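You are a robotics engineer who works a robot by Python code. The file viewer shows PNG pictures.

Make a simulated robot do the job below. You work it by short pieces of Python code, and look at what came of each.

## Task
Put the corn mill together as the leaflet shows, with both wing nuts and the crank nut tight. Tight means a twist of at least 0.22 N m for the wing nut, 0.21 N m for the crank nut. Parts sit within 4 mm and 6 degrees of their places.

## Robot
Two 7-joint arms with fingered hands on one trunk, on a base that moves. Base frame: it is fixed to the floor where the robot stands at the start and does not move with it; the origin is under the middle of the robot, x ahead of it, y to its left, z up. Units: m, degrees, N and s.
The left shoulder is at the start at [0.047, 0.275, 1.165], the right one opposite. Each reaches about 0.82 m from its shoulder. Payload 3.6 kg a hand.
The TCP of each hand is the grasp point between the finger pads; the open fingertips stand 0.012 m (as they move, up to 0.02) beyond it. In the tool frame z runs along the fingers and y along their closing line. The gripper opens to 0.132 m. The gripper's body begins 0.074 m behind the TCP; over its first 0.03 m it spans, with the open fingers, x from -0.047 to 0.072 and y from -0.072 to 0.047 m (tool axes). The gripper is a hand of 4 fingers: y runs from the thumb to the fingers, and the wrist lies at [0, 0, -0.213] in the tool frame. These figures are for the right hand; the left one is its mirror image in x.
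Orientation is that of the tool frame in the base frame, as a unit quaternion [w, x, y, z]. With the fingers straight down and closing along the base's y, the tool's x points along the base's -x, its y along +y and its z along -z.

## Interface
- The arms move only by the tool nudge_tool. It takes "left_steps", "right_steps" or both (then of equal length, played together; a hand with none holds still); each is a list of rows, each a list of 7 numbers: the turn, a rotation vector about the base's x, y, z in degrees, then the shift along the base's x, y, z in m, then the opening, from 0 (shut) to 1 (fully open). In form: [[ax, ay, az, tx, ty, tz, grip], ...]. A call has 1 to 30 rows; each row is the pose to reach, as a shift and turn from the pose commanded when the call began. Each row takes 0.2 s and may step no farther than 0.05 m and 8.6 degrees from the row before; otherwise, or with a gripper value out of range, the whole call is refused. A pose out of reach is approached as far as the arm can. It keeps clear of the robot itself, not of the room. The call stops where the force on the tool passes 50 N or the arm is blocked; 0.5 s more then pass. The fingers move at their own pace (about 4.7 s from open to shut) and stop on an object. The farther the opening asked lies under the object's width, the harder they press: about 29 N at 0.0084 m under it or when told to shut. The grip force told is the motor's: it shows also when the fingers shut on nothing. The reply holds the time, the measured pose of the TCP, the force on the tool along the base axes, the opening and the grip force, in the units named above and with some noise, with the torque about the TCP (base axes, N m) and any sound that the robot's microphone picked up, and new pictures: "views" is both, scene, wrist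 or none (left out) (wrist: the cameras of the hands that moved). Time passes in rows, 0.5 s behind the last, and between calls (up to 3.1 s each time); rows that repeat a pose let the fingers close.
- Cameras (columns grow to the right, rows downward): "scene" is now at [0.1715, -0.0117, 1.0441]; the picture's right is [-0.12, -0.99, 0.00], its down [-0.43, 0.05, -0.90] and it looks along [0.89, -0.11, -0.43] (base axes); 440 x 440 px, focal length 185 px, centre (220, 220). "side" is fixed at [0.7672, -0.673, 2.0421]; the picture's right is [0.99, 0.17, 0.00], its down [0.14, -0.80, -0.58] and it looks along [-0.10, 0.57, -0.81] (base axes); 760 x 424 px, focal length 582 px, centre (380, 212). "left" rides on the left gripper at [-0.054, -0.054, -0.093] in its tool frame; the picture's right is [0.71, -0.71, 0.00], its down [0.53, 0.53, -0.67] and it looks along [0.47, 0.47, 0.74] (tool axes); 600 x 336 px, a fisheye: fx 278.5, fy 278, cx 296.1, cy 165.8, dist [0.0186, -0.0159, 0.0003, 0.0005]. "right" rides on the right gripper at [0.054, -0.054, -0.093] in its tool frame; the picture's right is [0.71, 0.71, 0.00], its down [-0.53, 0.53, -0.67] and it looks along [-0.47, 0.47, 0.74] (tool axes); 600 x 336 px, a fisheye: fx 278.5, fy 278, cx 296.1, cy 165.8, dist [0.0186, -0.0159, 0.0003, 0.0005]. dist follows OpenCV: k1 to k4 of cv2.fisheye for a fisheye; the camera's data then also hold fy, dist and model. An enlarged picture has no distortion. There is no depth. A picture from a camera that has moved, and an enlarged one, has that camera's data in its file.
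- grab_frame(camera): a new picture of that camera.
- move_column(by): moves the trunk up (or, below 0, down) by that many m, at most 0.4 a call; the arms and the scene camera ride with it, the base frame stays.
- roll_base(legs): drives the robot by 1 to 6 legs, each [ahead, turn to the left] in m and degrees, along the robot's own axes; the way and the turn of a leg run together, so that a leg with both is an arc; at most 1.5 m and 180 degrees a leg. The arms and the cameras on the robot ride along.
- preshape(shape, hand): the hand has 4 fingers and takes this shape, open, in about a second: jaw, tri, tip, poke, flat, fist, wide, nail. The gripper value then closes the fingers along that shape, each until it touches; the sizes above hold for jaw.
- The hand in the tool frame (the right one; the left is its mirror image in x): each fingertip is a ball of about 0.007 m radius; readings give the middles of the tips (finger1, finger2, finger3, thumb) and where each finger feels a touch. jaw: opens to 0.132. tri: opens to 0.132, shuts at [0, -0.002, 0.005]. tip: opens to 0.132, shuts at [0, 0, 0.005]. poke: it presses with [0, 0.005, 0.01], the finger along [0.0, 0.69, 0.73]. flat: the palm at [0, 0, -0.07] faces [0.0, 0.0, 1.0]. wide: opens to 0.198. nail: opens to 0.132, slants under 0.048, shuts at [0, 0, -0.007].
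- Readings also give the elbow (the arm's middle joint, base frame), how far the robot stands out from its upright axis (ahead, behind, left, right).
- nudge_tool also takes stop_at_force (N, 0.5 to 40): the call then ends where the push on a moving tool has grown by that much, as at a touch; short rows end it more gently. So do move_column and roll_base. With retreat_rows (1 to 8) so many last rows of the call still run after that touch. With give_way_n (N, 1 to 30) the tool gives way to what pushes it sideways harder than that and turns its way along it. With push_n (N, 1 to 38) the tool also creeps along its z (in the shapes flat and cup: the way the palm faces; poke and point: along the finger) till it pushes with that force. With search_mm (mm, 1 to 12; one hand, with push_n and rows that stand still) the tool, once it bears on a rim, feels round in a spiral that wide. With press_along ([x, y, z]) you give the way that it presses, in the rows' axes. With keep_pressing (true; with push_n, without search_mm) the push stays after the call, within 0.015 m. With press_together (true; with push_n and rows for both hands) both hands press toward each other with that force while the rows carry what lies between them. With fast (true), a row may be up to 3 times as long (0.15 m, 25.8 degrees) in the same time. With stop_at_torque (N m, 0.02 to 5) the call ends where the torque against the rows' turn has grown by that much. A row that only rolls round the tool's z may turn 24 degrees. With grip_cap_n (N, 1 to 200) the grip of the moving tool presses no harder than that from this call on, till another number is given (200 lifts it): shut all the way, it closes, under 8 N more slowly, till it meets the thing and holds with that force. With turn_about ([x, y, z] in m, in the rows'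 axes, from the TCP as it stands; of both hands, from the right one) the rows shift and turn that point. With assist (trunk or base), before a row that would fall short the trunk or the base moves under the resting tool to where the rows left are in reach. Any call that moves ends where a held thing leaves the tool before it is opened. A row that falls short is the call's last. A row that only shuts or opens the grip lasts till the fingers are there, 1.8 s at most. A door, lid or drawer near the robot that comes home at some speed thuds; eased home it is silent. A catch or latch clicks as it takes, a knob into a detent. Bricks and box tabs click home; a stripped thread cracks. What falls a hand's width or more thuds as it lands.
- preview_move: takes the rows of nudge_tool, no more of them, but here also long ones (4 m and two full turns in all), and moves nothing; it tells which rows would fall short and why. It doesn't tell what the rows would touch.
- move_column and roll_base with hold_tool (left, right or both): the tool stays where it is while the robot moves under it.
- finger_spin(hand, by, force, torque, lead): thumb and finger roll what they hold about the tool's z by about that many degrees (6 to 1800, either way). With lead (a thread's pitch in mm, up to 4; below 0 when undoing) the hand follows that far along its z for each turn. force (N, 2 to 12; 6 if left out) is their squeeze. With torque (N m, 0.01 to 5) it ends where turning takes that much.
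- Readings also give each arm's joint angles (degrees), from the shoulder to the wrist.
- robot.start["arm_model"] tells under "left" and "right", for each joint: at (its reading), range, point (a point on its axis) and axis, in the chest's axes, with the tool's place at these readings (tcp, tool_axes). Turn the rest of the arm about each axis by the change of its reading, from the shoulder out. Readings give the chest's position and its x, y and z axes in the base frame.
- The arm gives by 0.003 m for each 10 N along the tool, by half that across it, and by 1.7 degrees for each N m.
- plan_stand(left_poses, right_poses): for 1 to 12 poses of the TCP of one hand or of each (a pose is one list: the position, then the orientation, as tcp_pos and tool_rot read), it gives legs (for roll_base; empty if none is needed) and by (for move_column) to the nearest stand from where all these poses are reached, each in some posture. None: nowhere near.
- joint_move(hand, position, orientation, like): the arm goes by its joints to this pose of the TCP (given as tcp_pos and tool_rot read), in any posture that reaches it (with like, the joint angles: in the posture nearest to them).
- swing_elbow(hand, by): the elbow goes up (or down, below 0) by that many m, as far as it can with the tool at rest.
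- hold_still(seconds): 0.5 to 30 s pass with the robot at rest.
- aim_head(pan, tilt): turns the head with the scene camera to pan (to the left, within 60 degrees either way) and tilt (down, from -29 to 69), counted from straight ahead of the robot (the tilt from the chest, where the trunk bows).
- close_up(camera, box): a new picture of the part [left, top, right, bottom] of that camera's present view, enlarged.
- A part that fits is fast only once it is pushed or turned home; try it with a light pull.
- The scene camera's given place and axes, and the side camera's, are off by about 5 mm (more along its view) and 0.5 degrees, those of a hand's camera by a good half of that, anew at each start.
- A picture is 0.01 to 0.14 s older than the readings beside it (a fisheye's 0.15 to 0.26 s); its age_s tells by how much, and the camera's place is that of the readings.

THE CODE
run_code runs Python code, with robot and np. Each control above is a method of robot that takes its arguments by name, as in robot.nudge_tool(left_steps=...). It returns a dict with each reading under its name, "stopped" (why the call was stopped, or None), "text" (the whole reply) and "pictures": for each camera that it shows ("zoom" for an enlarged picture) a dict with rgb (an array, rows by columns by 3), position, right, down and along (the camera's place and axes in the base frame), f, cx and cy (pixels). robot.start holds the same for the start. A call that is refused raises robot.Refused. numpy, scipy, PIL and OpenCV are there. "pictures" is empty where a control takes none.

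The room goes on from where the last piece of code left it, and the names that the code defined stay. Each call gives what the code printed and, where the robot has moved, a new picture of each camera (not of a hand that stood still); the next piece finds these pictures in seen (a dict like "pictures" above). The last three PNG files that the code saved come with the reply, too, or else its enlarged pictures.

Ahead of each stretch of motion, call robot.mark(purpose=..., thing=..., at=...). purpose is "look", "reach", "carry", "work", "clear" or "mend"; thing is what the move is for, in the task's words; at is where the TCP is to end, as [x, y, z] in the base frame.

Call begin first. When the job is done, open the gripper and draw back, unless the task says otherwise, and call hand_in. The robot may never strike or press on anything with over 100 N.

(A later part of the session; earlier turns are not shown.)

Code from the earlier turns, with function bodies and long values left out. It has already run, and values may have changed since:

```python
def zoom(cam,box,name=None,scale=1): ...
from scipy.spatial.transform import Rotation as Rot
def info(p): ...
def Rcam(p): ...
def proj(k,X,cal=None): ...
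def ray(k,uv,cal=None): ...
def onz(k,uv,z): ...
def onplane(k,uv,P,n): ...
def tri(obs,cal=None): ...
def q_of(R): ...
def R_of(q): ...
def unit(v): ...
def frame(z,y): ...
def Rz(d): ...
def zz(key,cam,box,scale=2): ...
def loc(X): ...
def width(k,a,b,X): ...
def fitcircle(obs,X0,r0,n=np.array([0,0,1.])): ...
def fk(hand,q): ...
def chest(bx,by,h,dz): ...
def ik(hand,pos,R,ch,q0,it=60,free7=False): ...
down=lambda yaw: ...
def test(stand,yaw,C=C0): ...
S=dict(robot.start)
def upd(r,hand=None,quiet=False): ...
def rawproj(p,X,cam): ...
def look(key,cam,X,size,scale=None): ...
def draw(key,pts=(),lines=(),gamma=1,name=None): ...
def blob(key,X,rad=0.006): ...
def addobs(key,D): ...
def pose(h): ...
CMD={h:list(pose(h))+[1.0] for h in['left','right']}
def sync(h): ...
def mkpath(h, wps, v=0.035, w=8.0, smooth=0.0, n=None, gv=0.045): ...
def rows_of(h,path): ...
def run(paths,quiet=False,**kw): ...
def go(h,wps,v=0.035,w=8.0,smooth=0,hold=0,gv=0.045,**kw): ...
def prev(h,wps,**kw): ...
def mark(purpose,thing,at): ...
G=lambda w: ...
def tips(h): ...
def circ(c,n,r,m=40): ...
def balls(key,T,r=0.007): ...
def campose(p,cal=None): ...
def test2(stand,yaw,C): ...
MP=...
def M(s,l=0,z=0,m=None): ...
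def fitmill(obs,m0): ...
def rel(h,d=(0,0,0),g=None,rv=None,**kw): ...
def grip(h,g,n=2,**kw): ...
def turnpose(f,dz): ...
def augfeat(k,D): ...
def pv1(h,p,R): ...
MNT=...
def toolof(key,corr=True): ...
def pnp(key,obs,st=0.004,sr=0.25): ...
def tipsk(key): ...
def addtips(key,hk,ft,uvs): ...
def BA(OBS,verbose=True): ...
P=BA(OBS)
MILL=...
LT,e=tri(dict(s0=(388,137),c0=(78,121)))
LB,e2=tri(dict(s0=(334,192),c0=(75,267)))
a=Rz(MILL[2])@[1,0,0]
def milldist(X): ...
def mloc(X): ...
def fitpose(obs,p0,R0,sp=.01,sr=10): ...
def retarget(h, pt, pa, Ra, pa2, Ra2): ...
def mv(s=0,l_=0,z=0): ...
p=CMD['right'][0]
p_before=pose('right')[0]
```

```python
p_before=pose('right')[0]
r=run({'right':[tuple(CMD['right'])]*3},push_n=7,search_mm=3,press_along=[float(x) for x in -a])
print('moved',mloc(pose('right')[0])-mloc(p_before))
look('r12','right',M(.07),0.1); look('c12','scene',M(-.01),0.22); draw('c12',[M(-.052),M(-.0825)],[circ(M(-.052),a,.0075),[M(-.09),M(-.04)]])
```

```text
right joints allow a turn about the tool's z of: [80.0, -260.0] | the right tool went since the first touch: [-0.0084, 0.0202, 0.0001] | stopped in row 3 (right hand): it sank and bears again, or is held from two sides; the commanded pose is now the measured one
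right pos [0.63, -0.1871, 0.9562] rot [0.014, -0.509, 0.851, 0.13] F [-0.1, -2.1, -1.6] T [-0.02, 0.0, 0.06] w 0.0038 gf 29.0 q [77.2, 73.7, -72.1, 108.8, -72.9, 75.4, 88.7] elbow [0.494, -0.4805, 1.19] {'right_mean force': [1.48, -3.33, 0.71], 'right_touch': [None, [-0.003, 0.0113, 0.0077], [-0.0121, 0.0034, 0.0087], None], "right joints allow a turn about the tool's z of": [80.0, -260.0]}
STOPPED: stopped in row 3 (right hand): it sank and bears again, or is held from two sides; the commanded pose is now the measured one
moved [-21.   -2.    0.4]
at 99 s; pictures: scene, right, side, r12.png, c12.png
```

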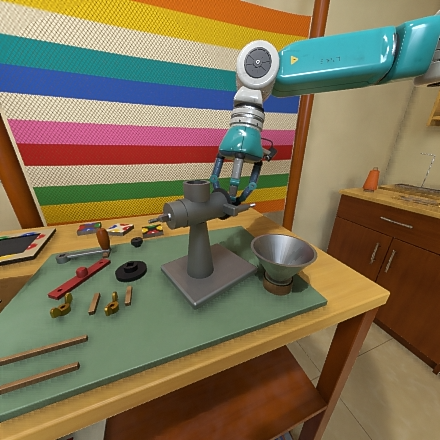

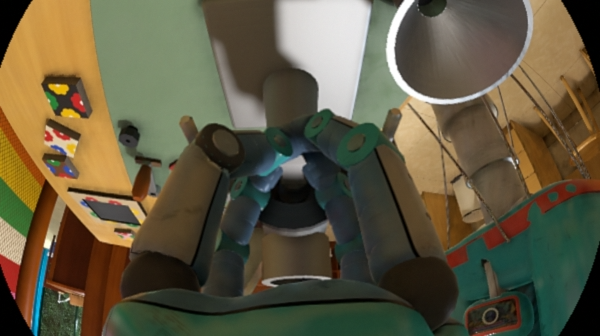

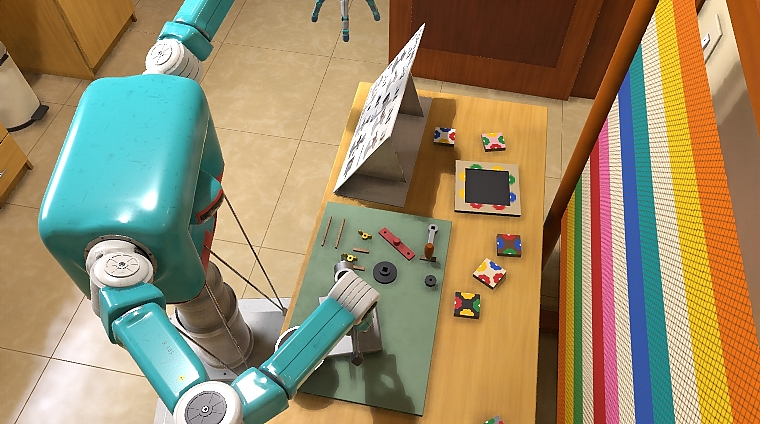

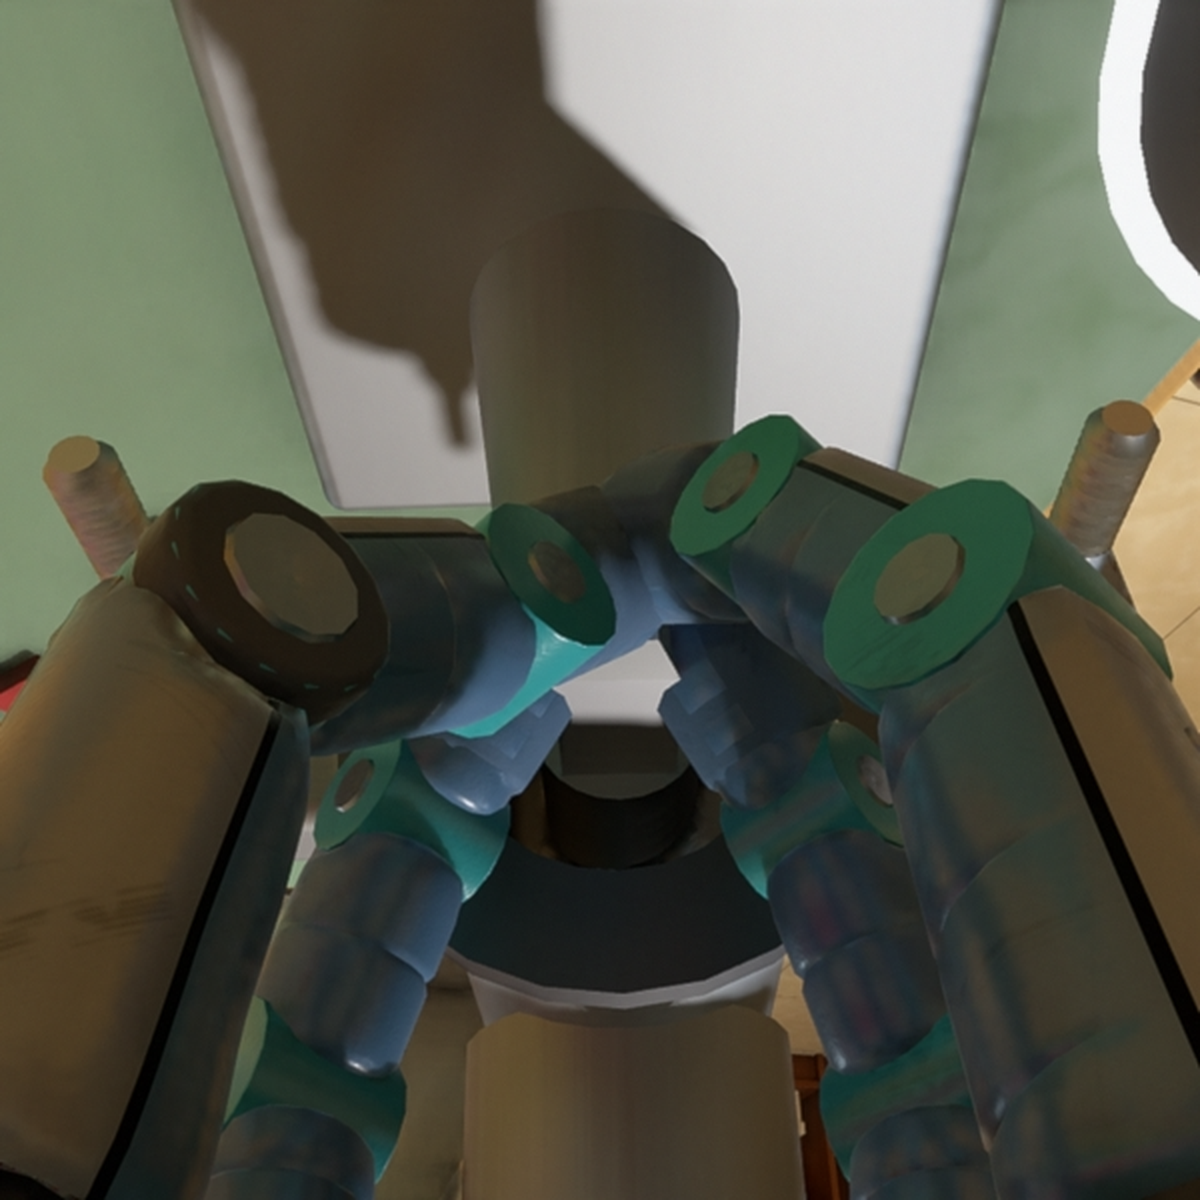

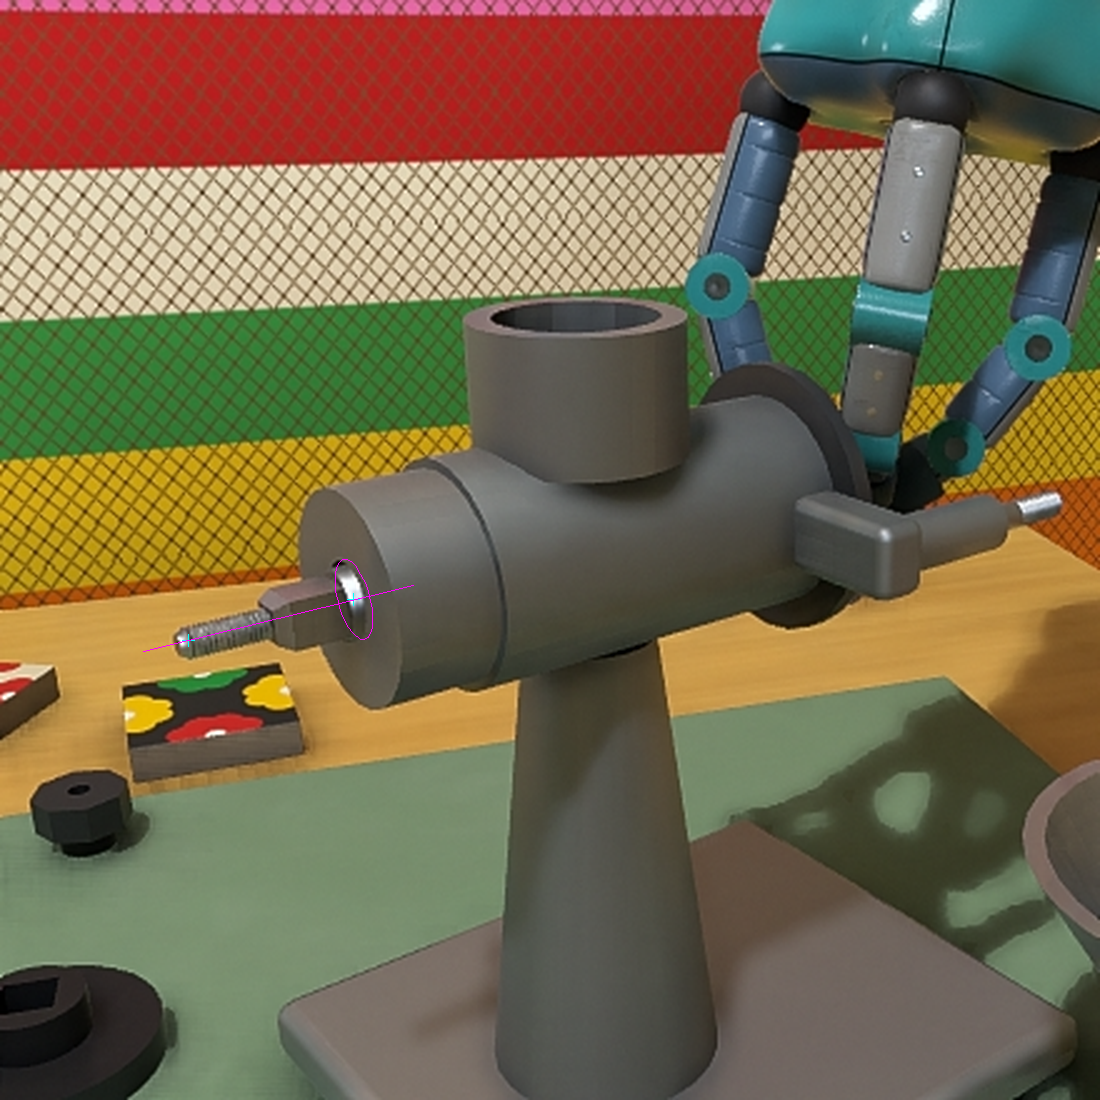

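```python
p=CMD['right'][0]
mark('clear','auger',p+mv(20,0,70))
r=go('right',[(None,None,G(.028)),(p+mv(10,0,3),None,G(.03))],gv=1,v=.012,quiet=True)
D=P['disc']; Rd=down(220.8)
wr=[(p+mv(25,0,75),down(75),G(.04)),([.665,-.08,1.02],down(140),None),([D[0],D[1],.90],down(205),None),([D[0]+.002,D[1],.858],Rd,G(.040))]
prev('right',wr)
mark('reach','grinding disc',[D[0],D[1],.83])
r=go('right',wr,smooth=2)
look('r13','right',D,0.13); look('s13','side',M(.05),0.25); look('c13','scene',D+[0,0,.02],0.17)
draw('r13',list(P.values()),balls('r13',tipsk('r13')),gamma=.7); draw('c13',list(P.values()),balls('c13',tipsk('r13')),gamma=.7); draw('s13',[M(*v) for v in MP.values()]+[M(.0735)])
```

```text
every row is in reach
right fingertips at the last pose, as now bent (base frame): [[0.682, 0.022, 0.852], [0.686, -0.002, 0.852], [0.657, -0.001, 0.852], [0.665, 0.021, 0.853]]
right joints allow a turn about the tool's z of: [230.0, -110.0]
right pos [0.6749, 0.0137, 0.8565] rot [-0.003, 0.937, 0.35, -0.001] F [0.4, 0.7, 0.4] T [-0.03, 0.0, -0.03] w 0.0409 gf 0.0 q [81.4, 27.2, -77.9, 74.3, -94.6, 81.5, -56.9] elbow [0.5666, -0.2527, 1.1147] {"right joints allow a turn about the tool's z of": [230.0, -110.0]}
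at 104 s; pictures: scene, right, side, r13.png, c13.png, s13.png
```

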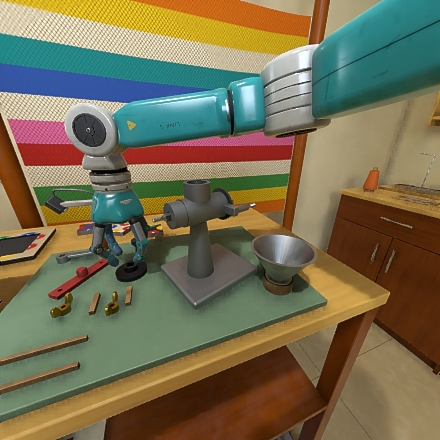

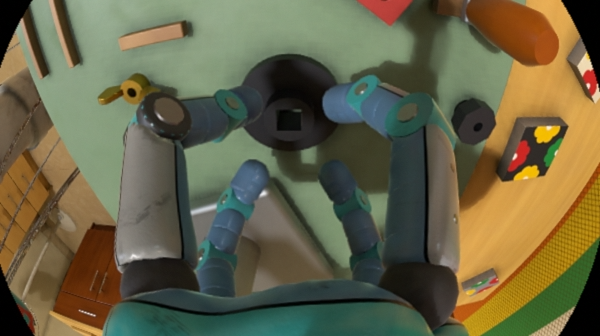

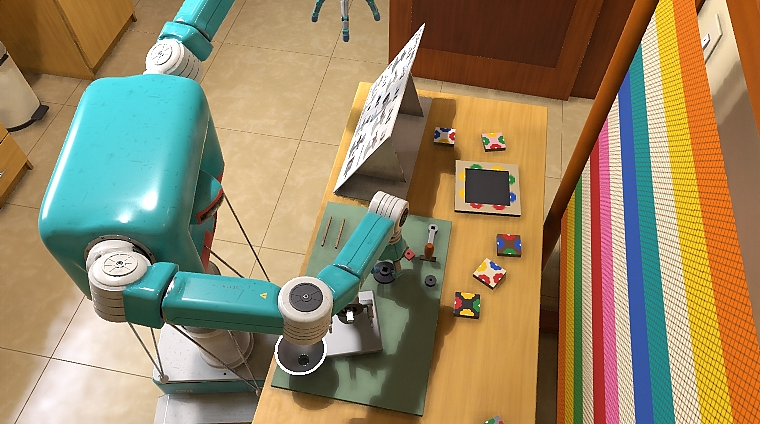

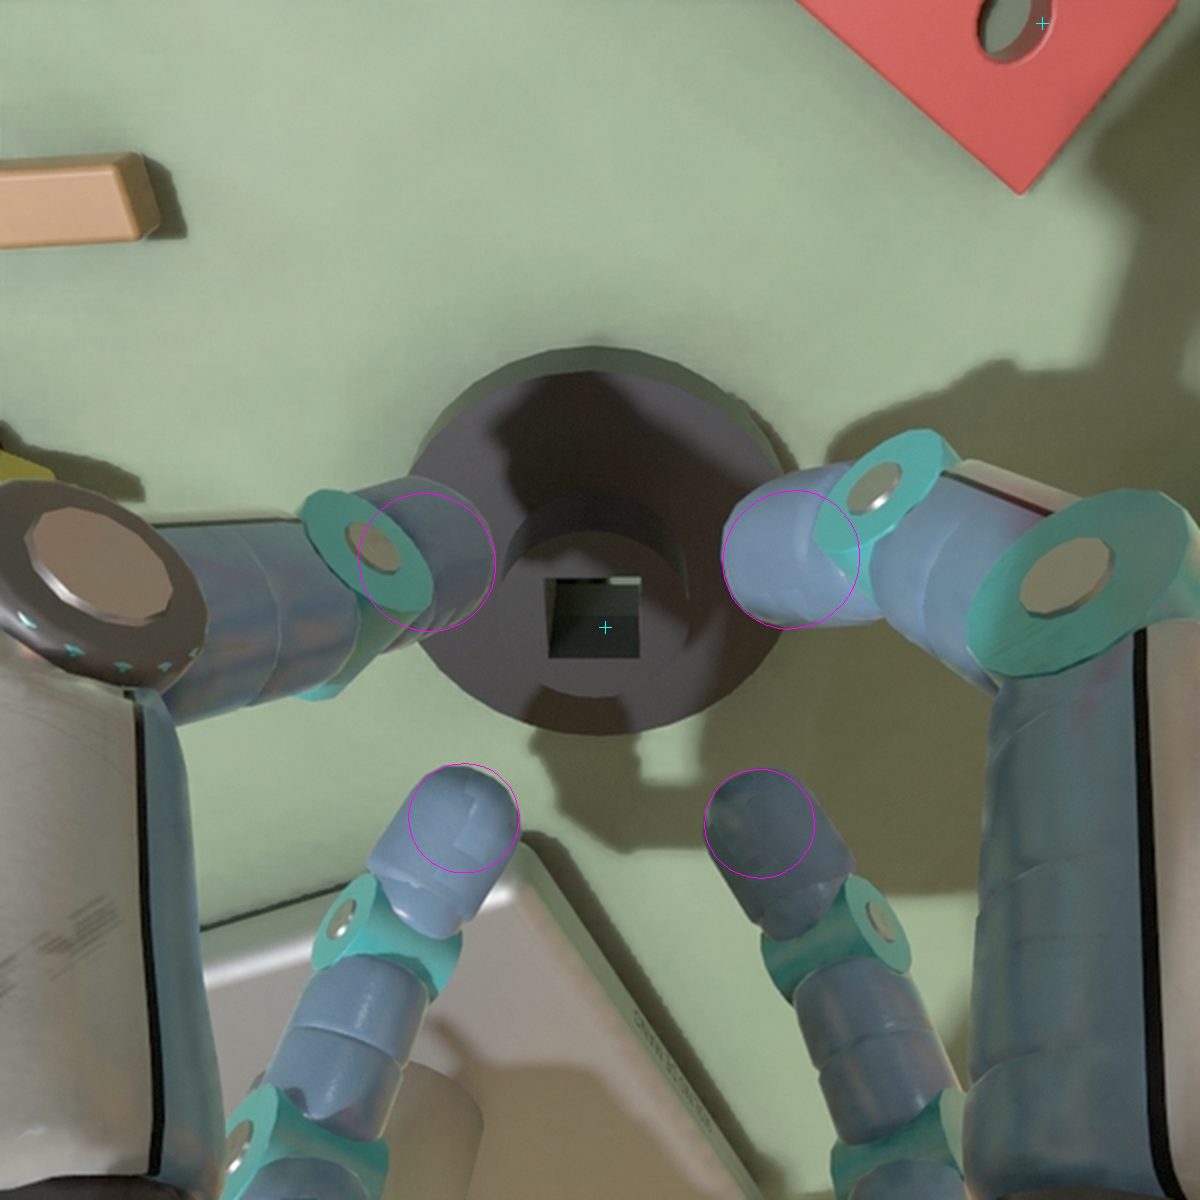

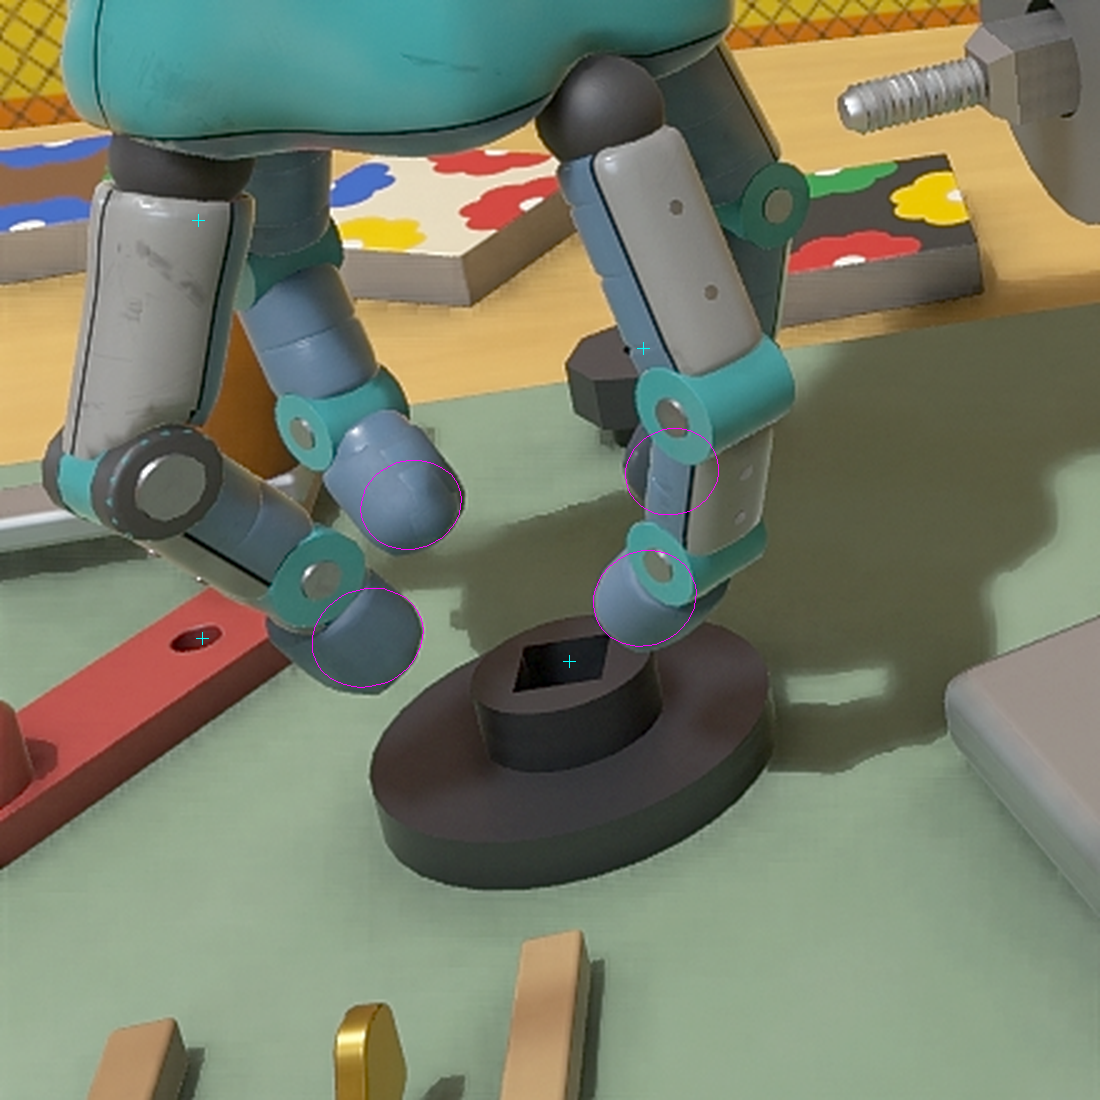

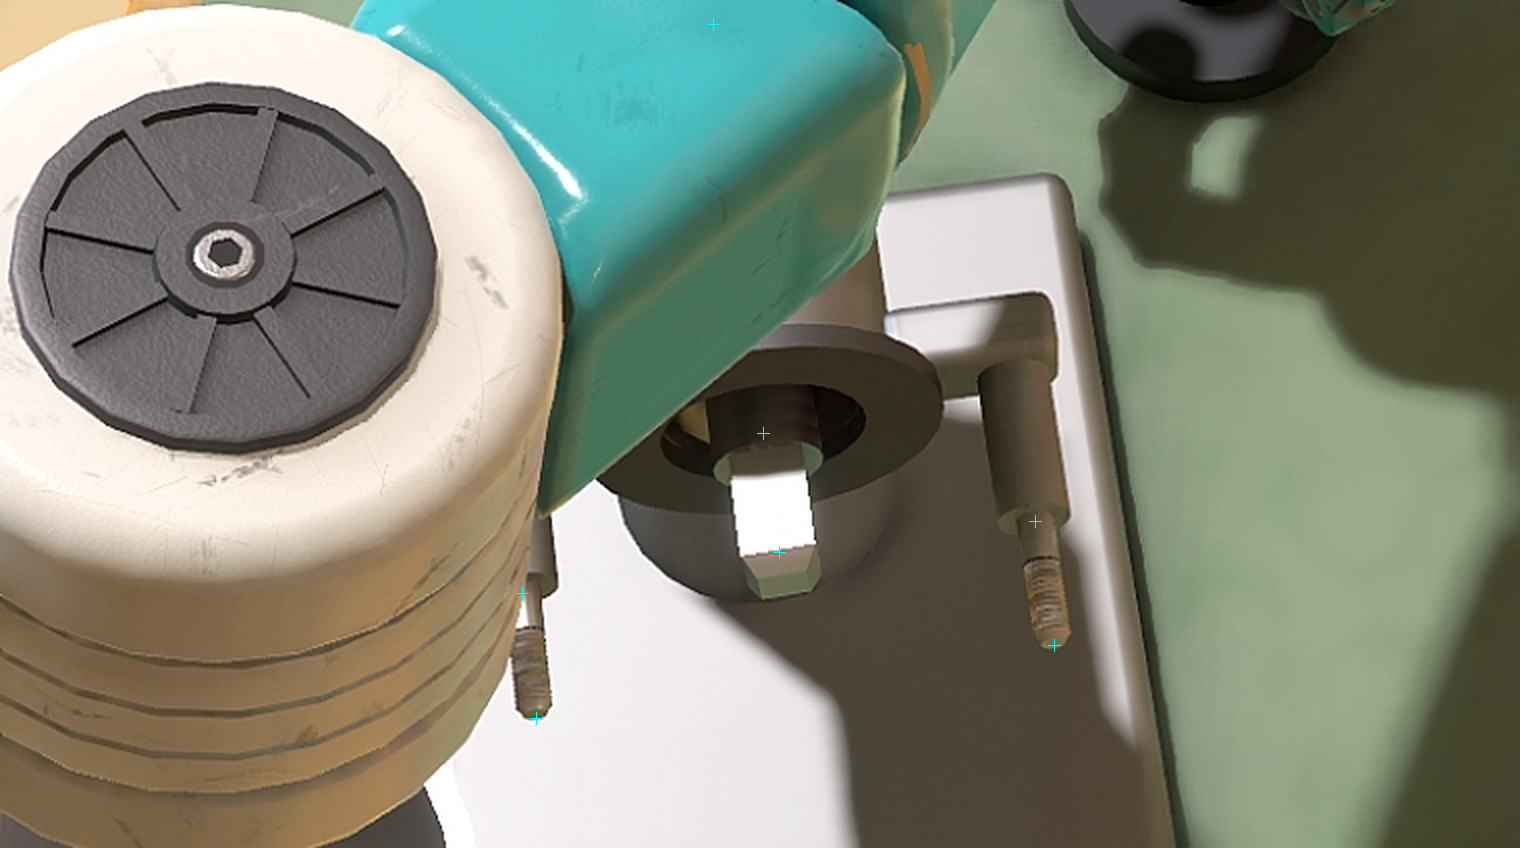

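```python
pnp('r13',[(P['disc'],(593.5,618.5)),(P['barB'],(1016,19))],st=.002,sr=.15)
pt,Rt_=toolof('r13'); print([onz('r13',uv,.8296)-P['disc'] for uv in[(544,577),(641,576),(640,658),(548,659)]])
d=np.array([D[0],D[1],.8165+.0125])-pt; print(d)
p=CMD['right'][0]
r=go('right',[(p+d*[1,1,.5],None,None),(p+d+[0,0,.002],None,G(.036))],v=.008,quiet=True)
r=rel('right',[0,0,-.004],v=.001,stop_at_force=2)
look('r14','right',D,0.09); look('c14','scene',D+[0,0,.02],0.17)
draw('r14',list(P.values()),balls('r14',tipsk('r14')),gamma=.7)
```

```text
pnp r13 [ 1.7 -0.3  2. ] [-0.01 -0.04 -0.03] res [-0.2 -0.   0.2  0.1]
[array([-0.0057,  0.0067, -0.    ]), array([ 0.0069,  0.006 , -0.    ]), array([ 0.006 , -0.0068, -0.    ]), array([-0.0067, -0.0061, -0.    ])]
[-0.0028 -0.002  -0.0283]
right joints allow a turn about the tool's z of: [230.0, -110.0] | stopped in row 2 (right hand): the force on the tool changed by as much as was asked; the commanded pose now lies on the row's line, as far along as the tool got
right pos [0.6705, 0.0119, 0.8354] rot [-0.002, 0.937, 0.348, 0.0] F [0.9, 0.9, 1.6] T [-0.01, -0.06, 0.01] w 0.0363 gf 0.1 q [79.5, 26.7, -79.1, 74.1, -96.2, 79.4, -56.5] elbow [0.5661, -0.254, 1.103] {'right_touch': [[0.025, 0.0022, 0.0125], [0.0, 0.0252, 0.0134], [-0.024, 0.0011, 0.0136], None], "right joints allow a turn about the tool's z of": [230.0, -110.0]}
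STOPPED: stopped in row 2 (right hand): the force on the tool changed by as much as was asked; the commanded pose now lies on the row's line, as far along as the tool got
at 106 s; pictures: scene, right, side, c14.png, r14.png
```

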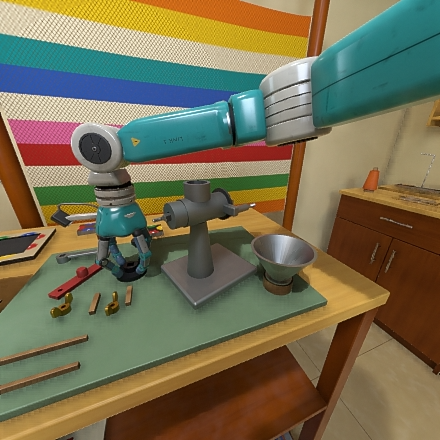

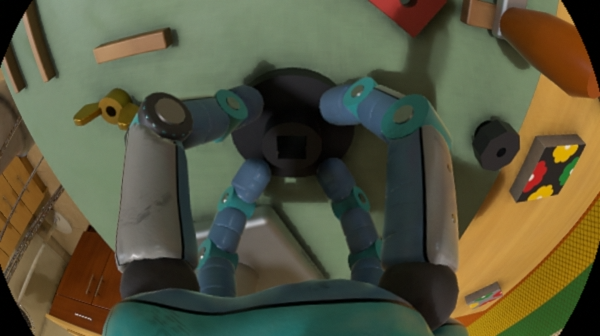

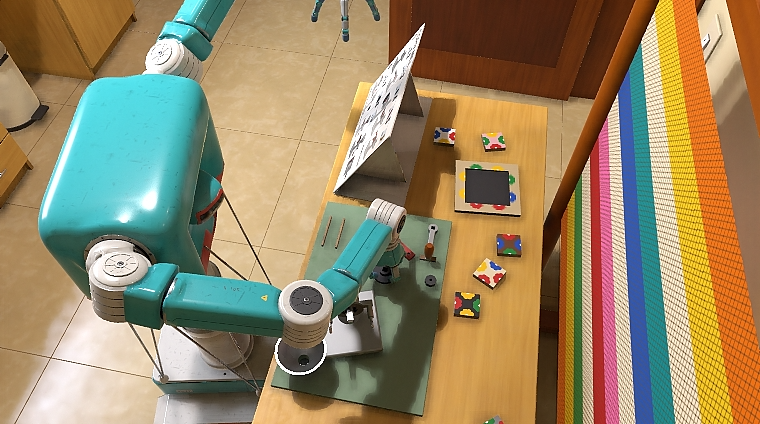

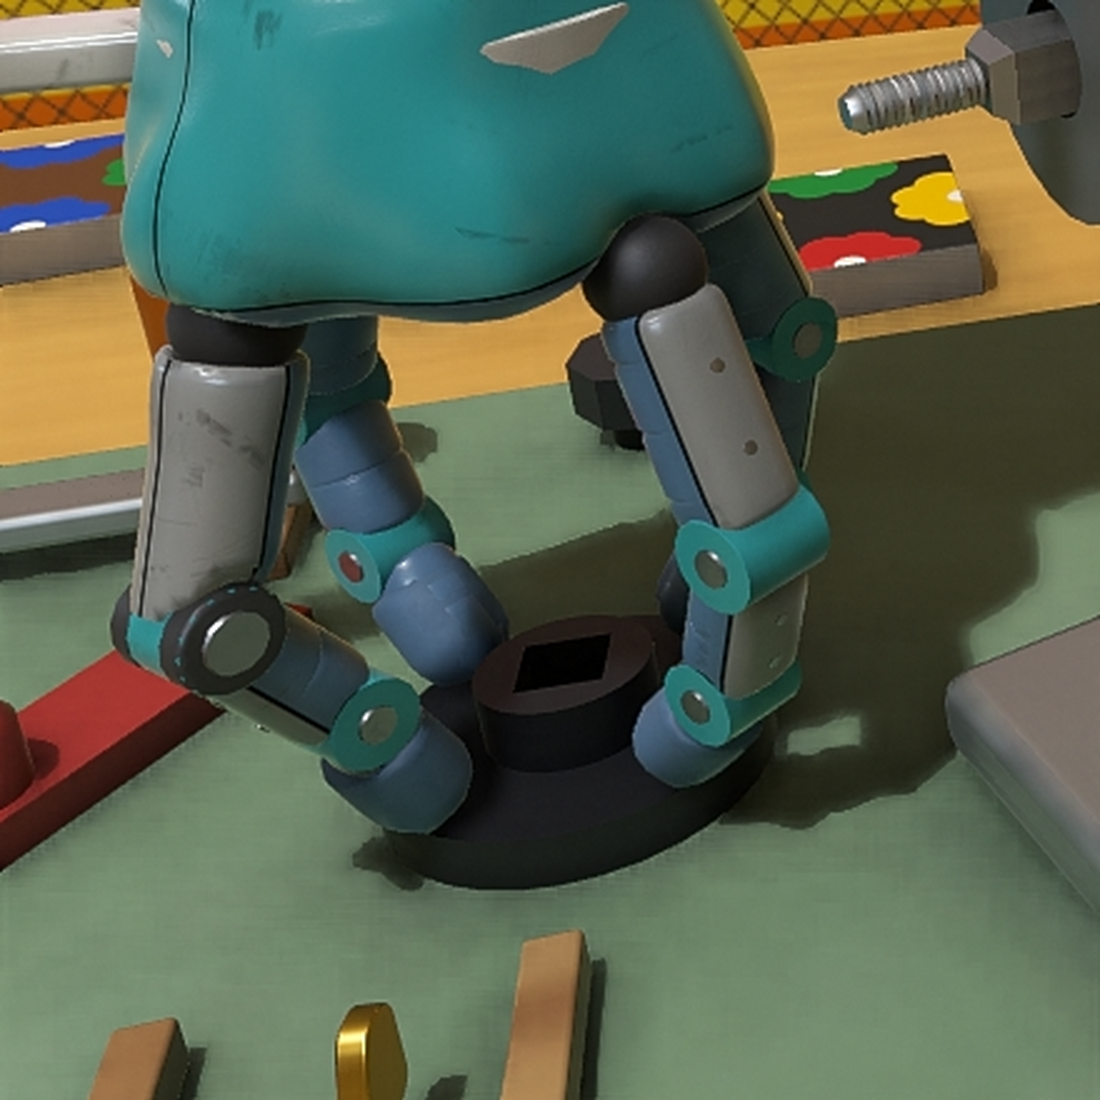

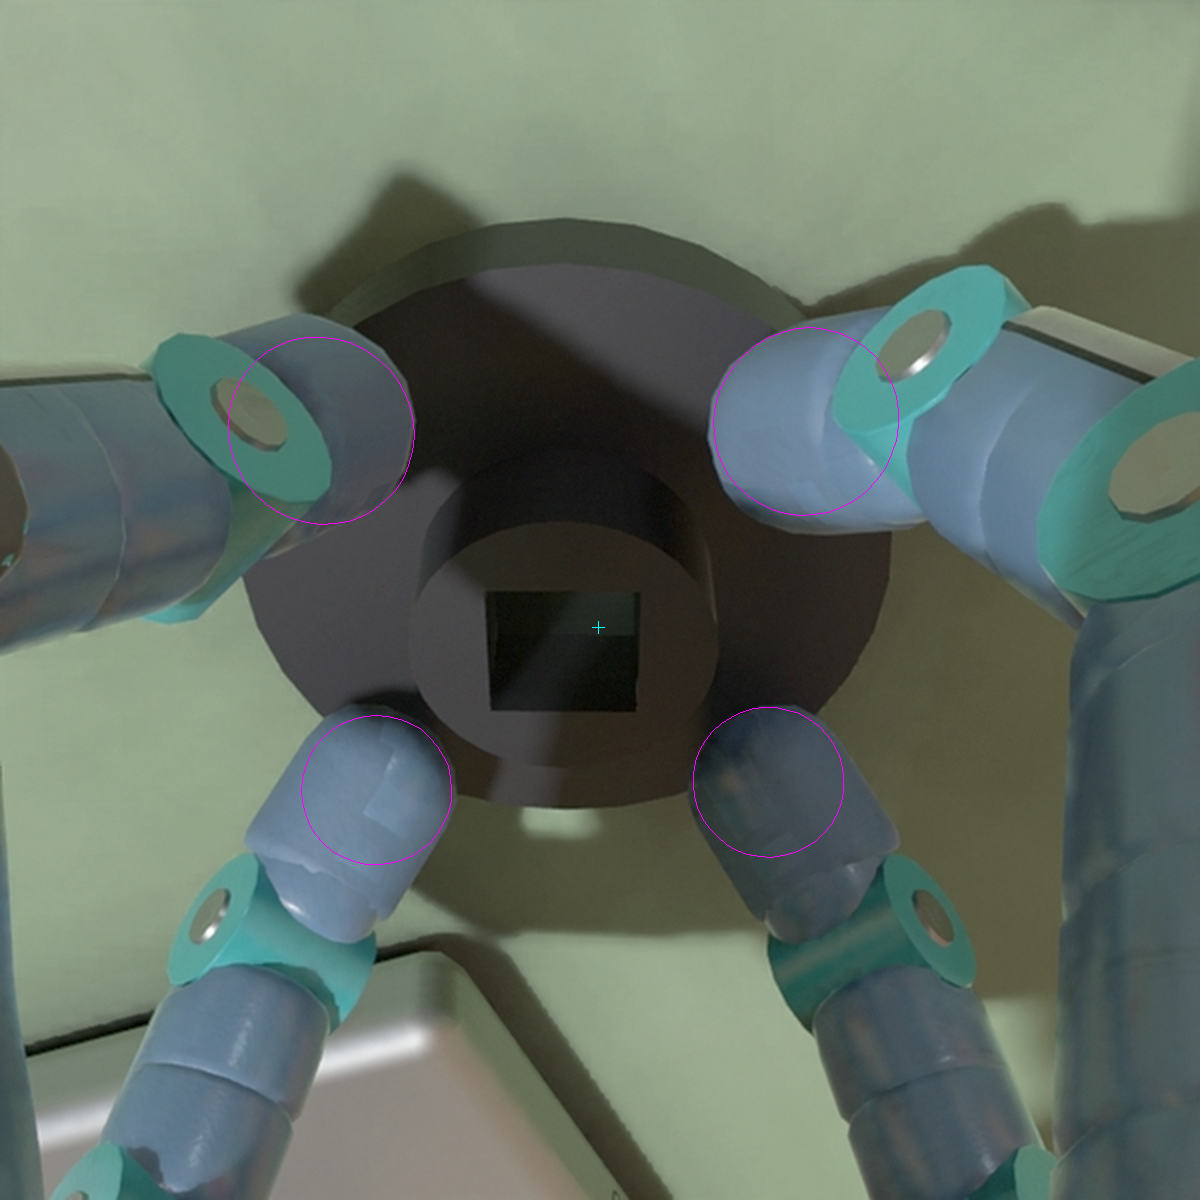

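```python
CMD['right'][0]=np.array([D[0],D[1],.8300]); CMD['right'][1]=Rd
grip('right',0,2)
mark('carry','grinding disc',M(.075))
look('r14','right',D,0.09); draw('r14',gamma=.6)
```

```text
right joints allow a turn about the tool's z of: [230.0, -110.0]
right pos [0.67, 0.0118, 0.835] rot [-0.003, 0.937, 0.349, 0.001] F [-1.7, 0.5, 2.0] T [0.0, -0.09, 0.04] w 0.0198 gf 29.3 q [79.4, 26.8, -79.1, 74.3, -96.3, 79.3, -56.4] elbow [0.5661, -0.254, 1.103] {'right_mean force': [-0.61, 0.19, 2.76], 'right_touch': [[0.015, 0.0009, 0.0058], [0.0013, 0.0148, 0.0046], [-0.0109, 0.0009, 0.0047], [0.0007, -0.0121, 0.004]], "right joints allow a turn about the tool's z of": [230.0, -110.0]}
tips [[0.0184, 0.0005, 0.0059], [-0.0006, 0.0168, 0.0053], [-0.0141, -0.0007, 0.0045], [0.0003, -0.0156, 0.0043]]
at 108 s; pictures: scene, right, side, r14.png
```

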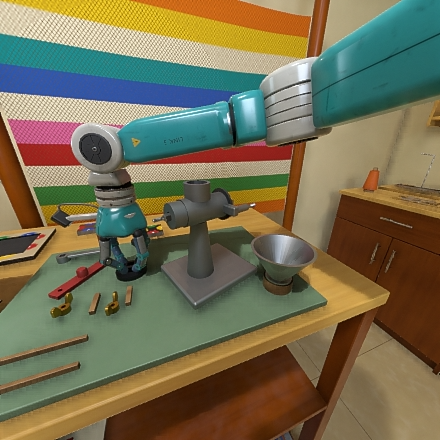

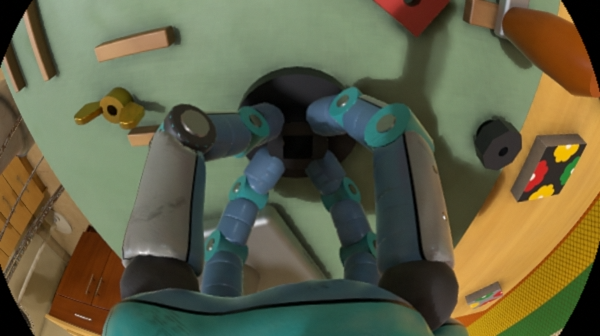

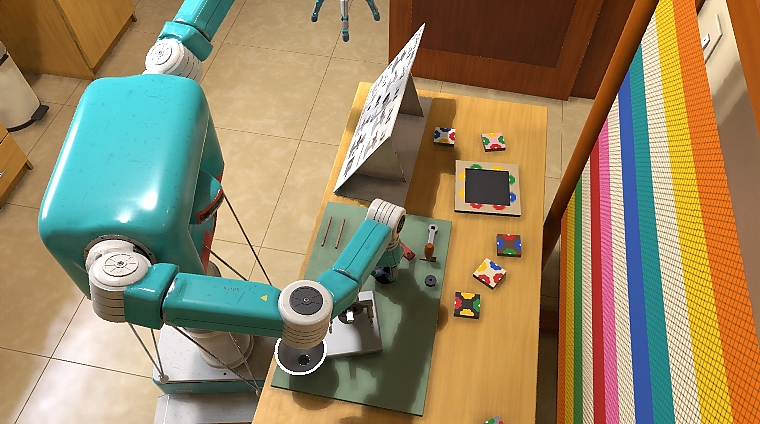

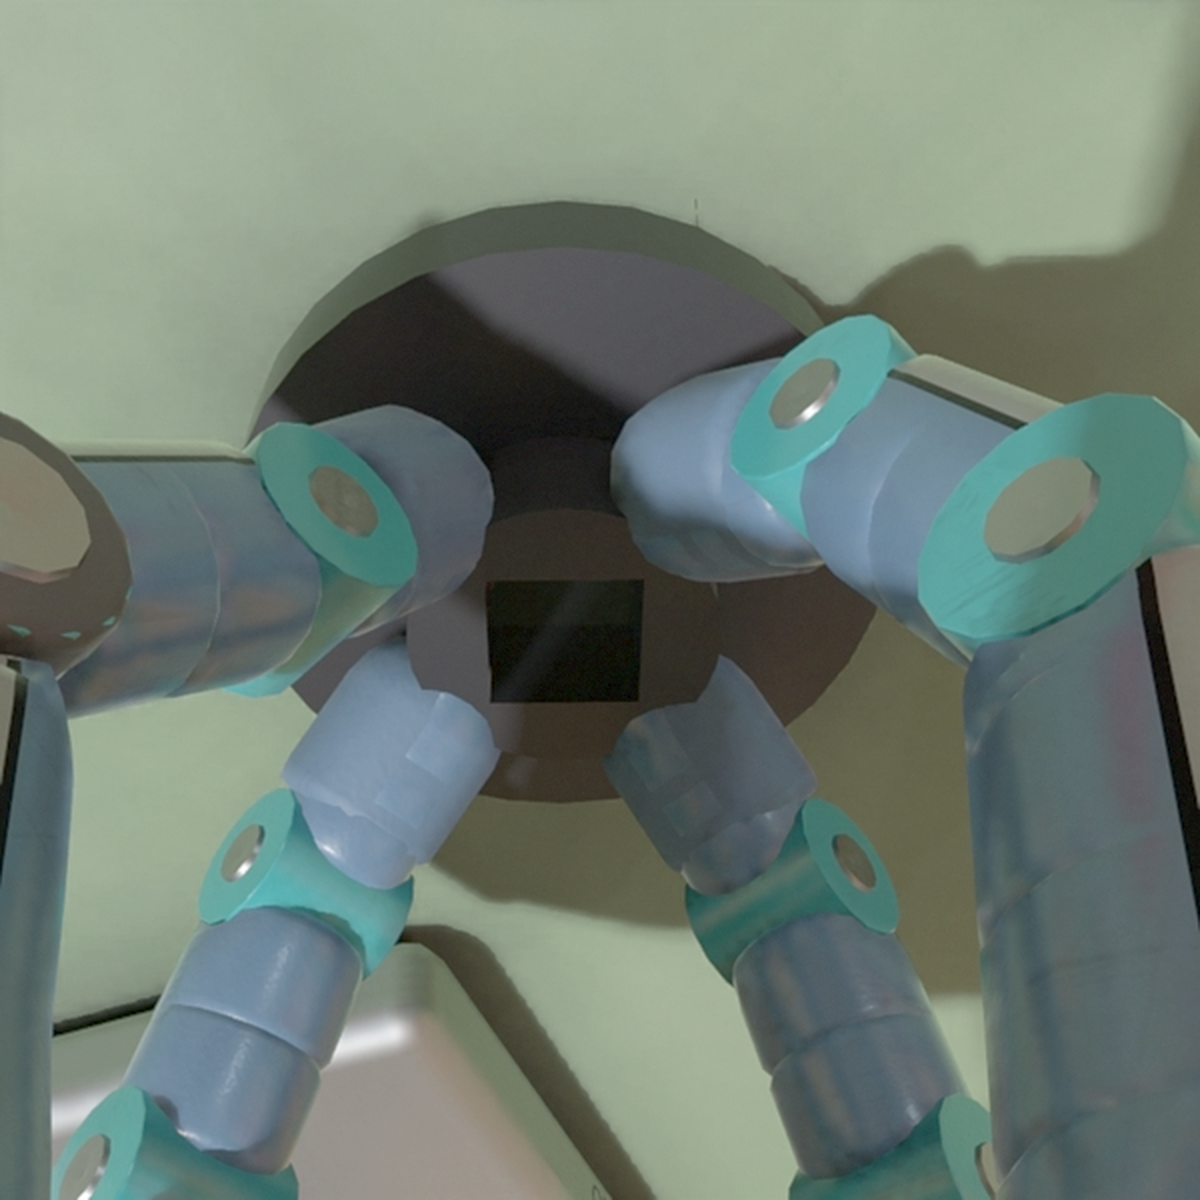

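```python
MILL=fitmill([('s13','studL',(1052,641)),('s13','studR',(534,714)),('s13','postL',(1034,518)),('s13','bore',(762,430))],MILL)
a=Rz(MILL[2])@[1,0,0]; l=np.cross([0,0,1],a); up=np.array([0,0,1.])
def Rcamdir(z,c,h='right'):
    z=unit(z); c=unit(np.array(c)-z*np.dot(c,z))
    y=Rot.from_rotvec(z*np.radians(135 if h=='right' else -135)).apply(c); return frame(z,y)
def slerp(A,B,f): return Rot.from_rotvec(f*Rot.from_matrix(B@A.T).as_rotvec()).as_matrix()@A
HOP,_=fitcircle(dict(s_low=[(85,440),(522,415),(320,222),(288,640)],r_hop=[(135,385),(823,570),(400,153),(555,808)]),[.53,-.23,.88],.05); print(HOP)
def hopdist(X): return np.hypot(max(0,np.linalg.norm(X[:2]-HOP[:2])-HOP[3]),max(0,X[2]-HOP[2]))
def leafdist(X):
    u=unit(LT-LB); t=np.clip((X-LB)@u,0,np.linalg.norm(LT-LB)); c=LB+u*t; d=X-c
    if d[1]>0: d[1]=max(0,d[1]-.43)
    return np.linalg.norm(d)
def check(h,path,held=()):
    q=np.array(S[h+'_joint angles']); ch=(np.array(S['chest position']),np.array(S['chest axes']).T); out={}
    def note(n,X,r,i):
        for o,f in(('mill',milldist),('hop',hopdist),('leaf',leafdist),('mat',lambda X: X[2]-.809 if X[0]>.42 else 1)):
            d=f(X)-r
            if d<out.get((n,o),(1,))[0]: out[(n,o)]=(round(float(d),3),i)
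    Q=[]
    for i,(p,R,_) in enumerate(path):
        q,e,pts=ik(h,p,R,ch,q); Q.append(q)
        for c,r_ in held: note('held',p+R@np.array(c),r_,i)
        note('hand',p-R[:,2]*.045,.05,i); note('hand',p-R[:,2]*.09,.05,i); note('cam',p+R@MNT[h][0],.022,i); note('wrist',pts[5],.065,i)
        for f in np.linspace(0,1,7): note('arm',pts[3]+(pts[5]-pts[3])*f,.065 if f==0 else .05,i); note('arm',pts[1]+(pts[3]-pts[1])*f,.05,i)
    print(len(path),'rows',{k:v for k,v in out.items() if v[0]<.04},'q end',np.round(q),'J7',np.round([min(x[6] for x in Q),max(x[6] for x in Q)]))
RF=Rcamdir(-a,l); R0=CMD['right'][1]
wr=[([D[0]+.004,D[1],.87],None,None),([.69,-.02,.96],slerp(R0,RF,.08),None),([.70,-.15,1.03],slerp(R0,RF,.45),None),(M(.14,.01,.04),slerp(R0,RF,.85),None),(M(.118),RF,None)]
path=mkpath('right',wr,v=.028,w=7,smooth=2); check('right',path,[((0,0,.017),.03)]); prev('right',wr)
```

```text
mill [  0.6068  -0.113  -72.    ] [ 0.1  0.1  0.1 -0.  -0.1 -0.  -0.1 -0.1]
[ 0.5339 -0.2393  0.8899  0.0536]
20 rows {('held', 'mill'): (0.004, 19), ('held', 'mat'): (0.0, 0), ('hand', 'mill'): (0.024, 19)} q end [ 35.  64. -44.  72. -15.  87. -60.] J7 [-63. -57.]
every row is in reach
right fingertips at the last pose, as now bent (base frame): [[0.652, -0.218, 0.941], [0.629, -0.225, 0.941], [0.631, -0.226, 0.963], [0.651, -0.219, 0.964]]
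at 108 s; pictures: scene, side
```

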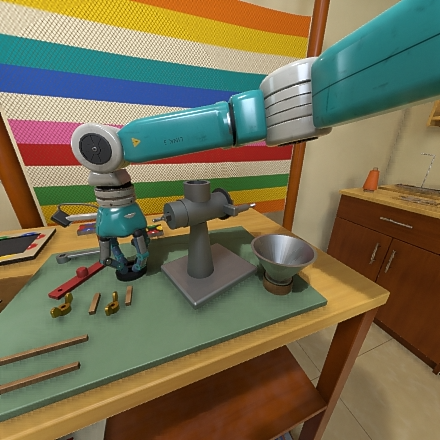

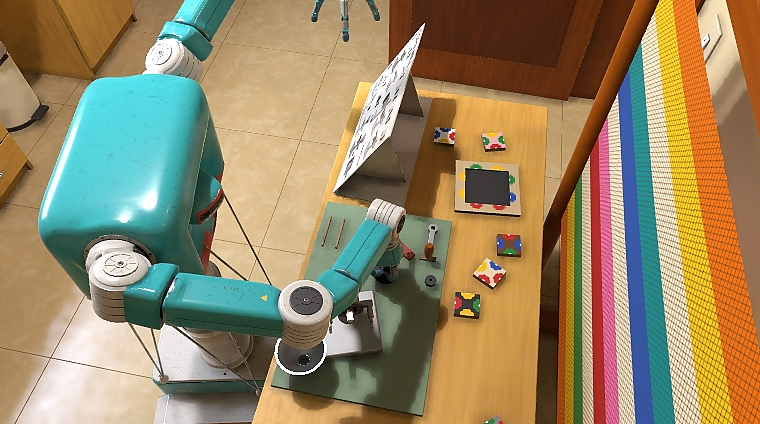

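```python
wr[-1]=(M(.124),RF,None); wr[-2]=(M(.145,.008,.04),slerp(R0,RF,.85),None)
r=go('right',wr,v=.028,w=7,smooth=2); print(S['right_fingertips'])
def three(n,X,sr=.14,sc=.17,ss=.25,h='right',gamma=.75,extra=()):
    ks=[h[0]+n,'c'+n,'s'+n]
    look(ks[0],h,X,sr); look(ks[1],'scene',X,sc); look(ks[2],'side',X,ss)
    for k in ks: draw(k,[M(*v) for v in MP.values()]+list(extra),gamma=gamma)
three('15',M(.09))
```

```text
right joints allow a turn about the tool's z of: [260.0, -140.0]
right pos [0.643, -0.2325, 0.9545] rot [-0.605, 0.686, -0.165, -0.369] F [0.1, 0.1, -1.6] T [-0.01, -0.02, -0.01] w 0.0198 gf 29.0 q [34.1, 64.4, -42.6, 72.6, -15.1, 87.0, -59.9] elbow [0.4367, -0.5074, 1.0373] {'right_touch': [[0.0143, 0.0007, 0.0054], [0.0009, 0.0139, 0.0048], [-0.0113, 0.001, 0.0049], [0.0012, -0.0123, 0.0051]], "right joints allow a turn about the tool's z of": [260.0, -140.0]}
[[0.0184, 0.0005, 0.0059], [-0.0006, 0.0168, 0.0053], [-0.0141, -0.0007, 0.0045], [0.0003, -0.0156, 0.0043]]
at 112 s; pictures: scene, right, side, r15.png, c15.png, s15.png
```

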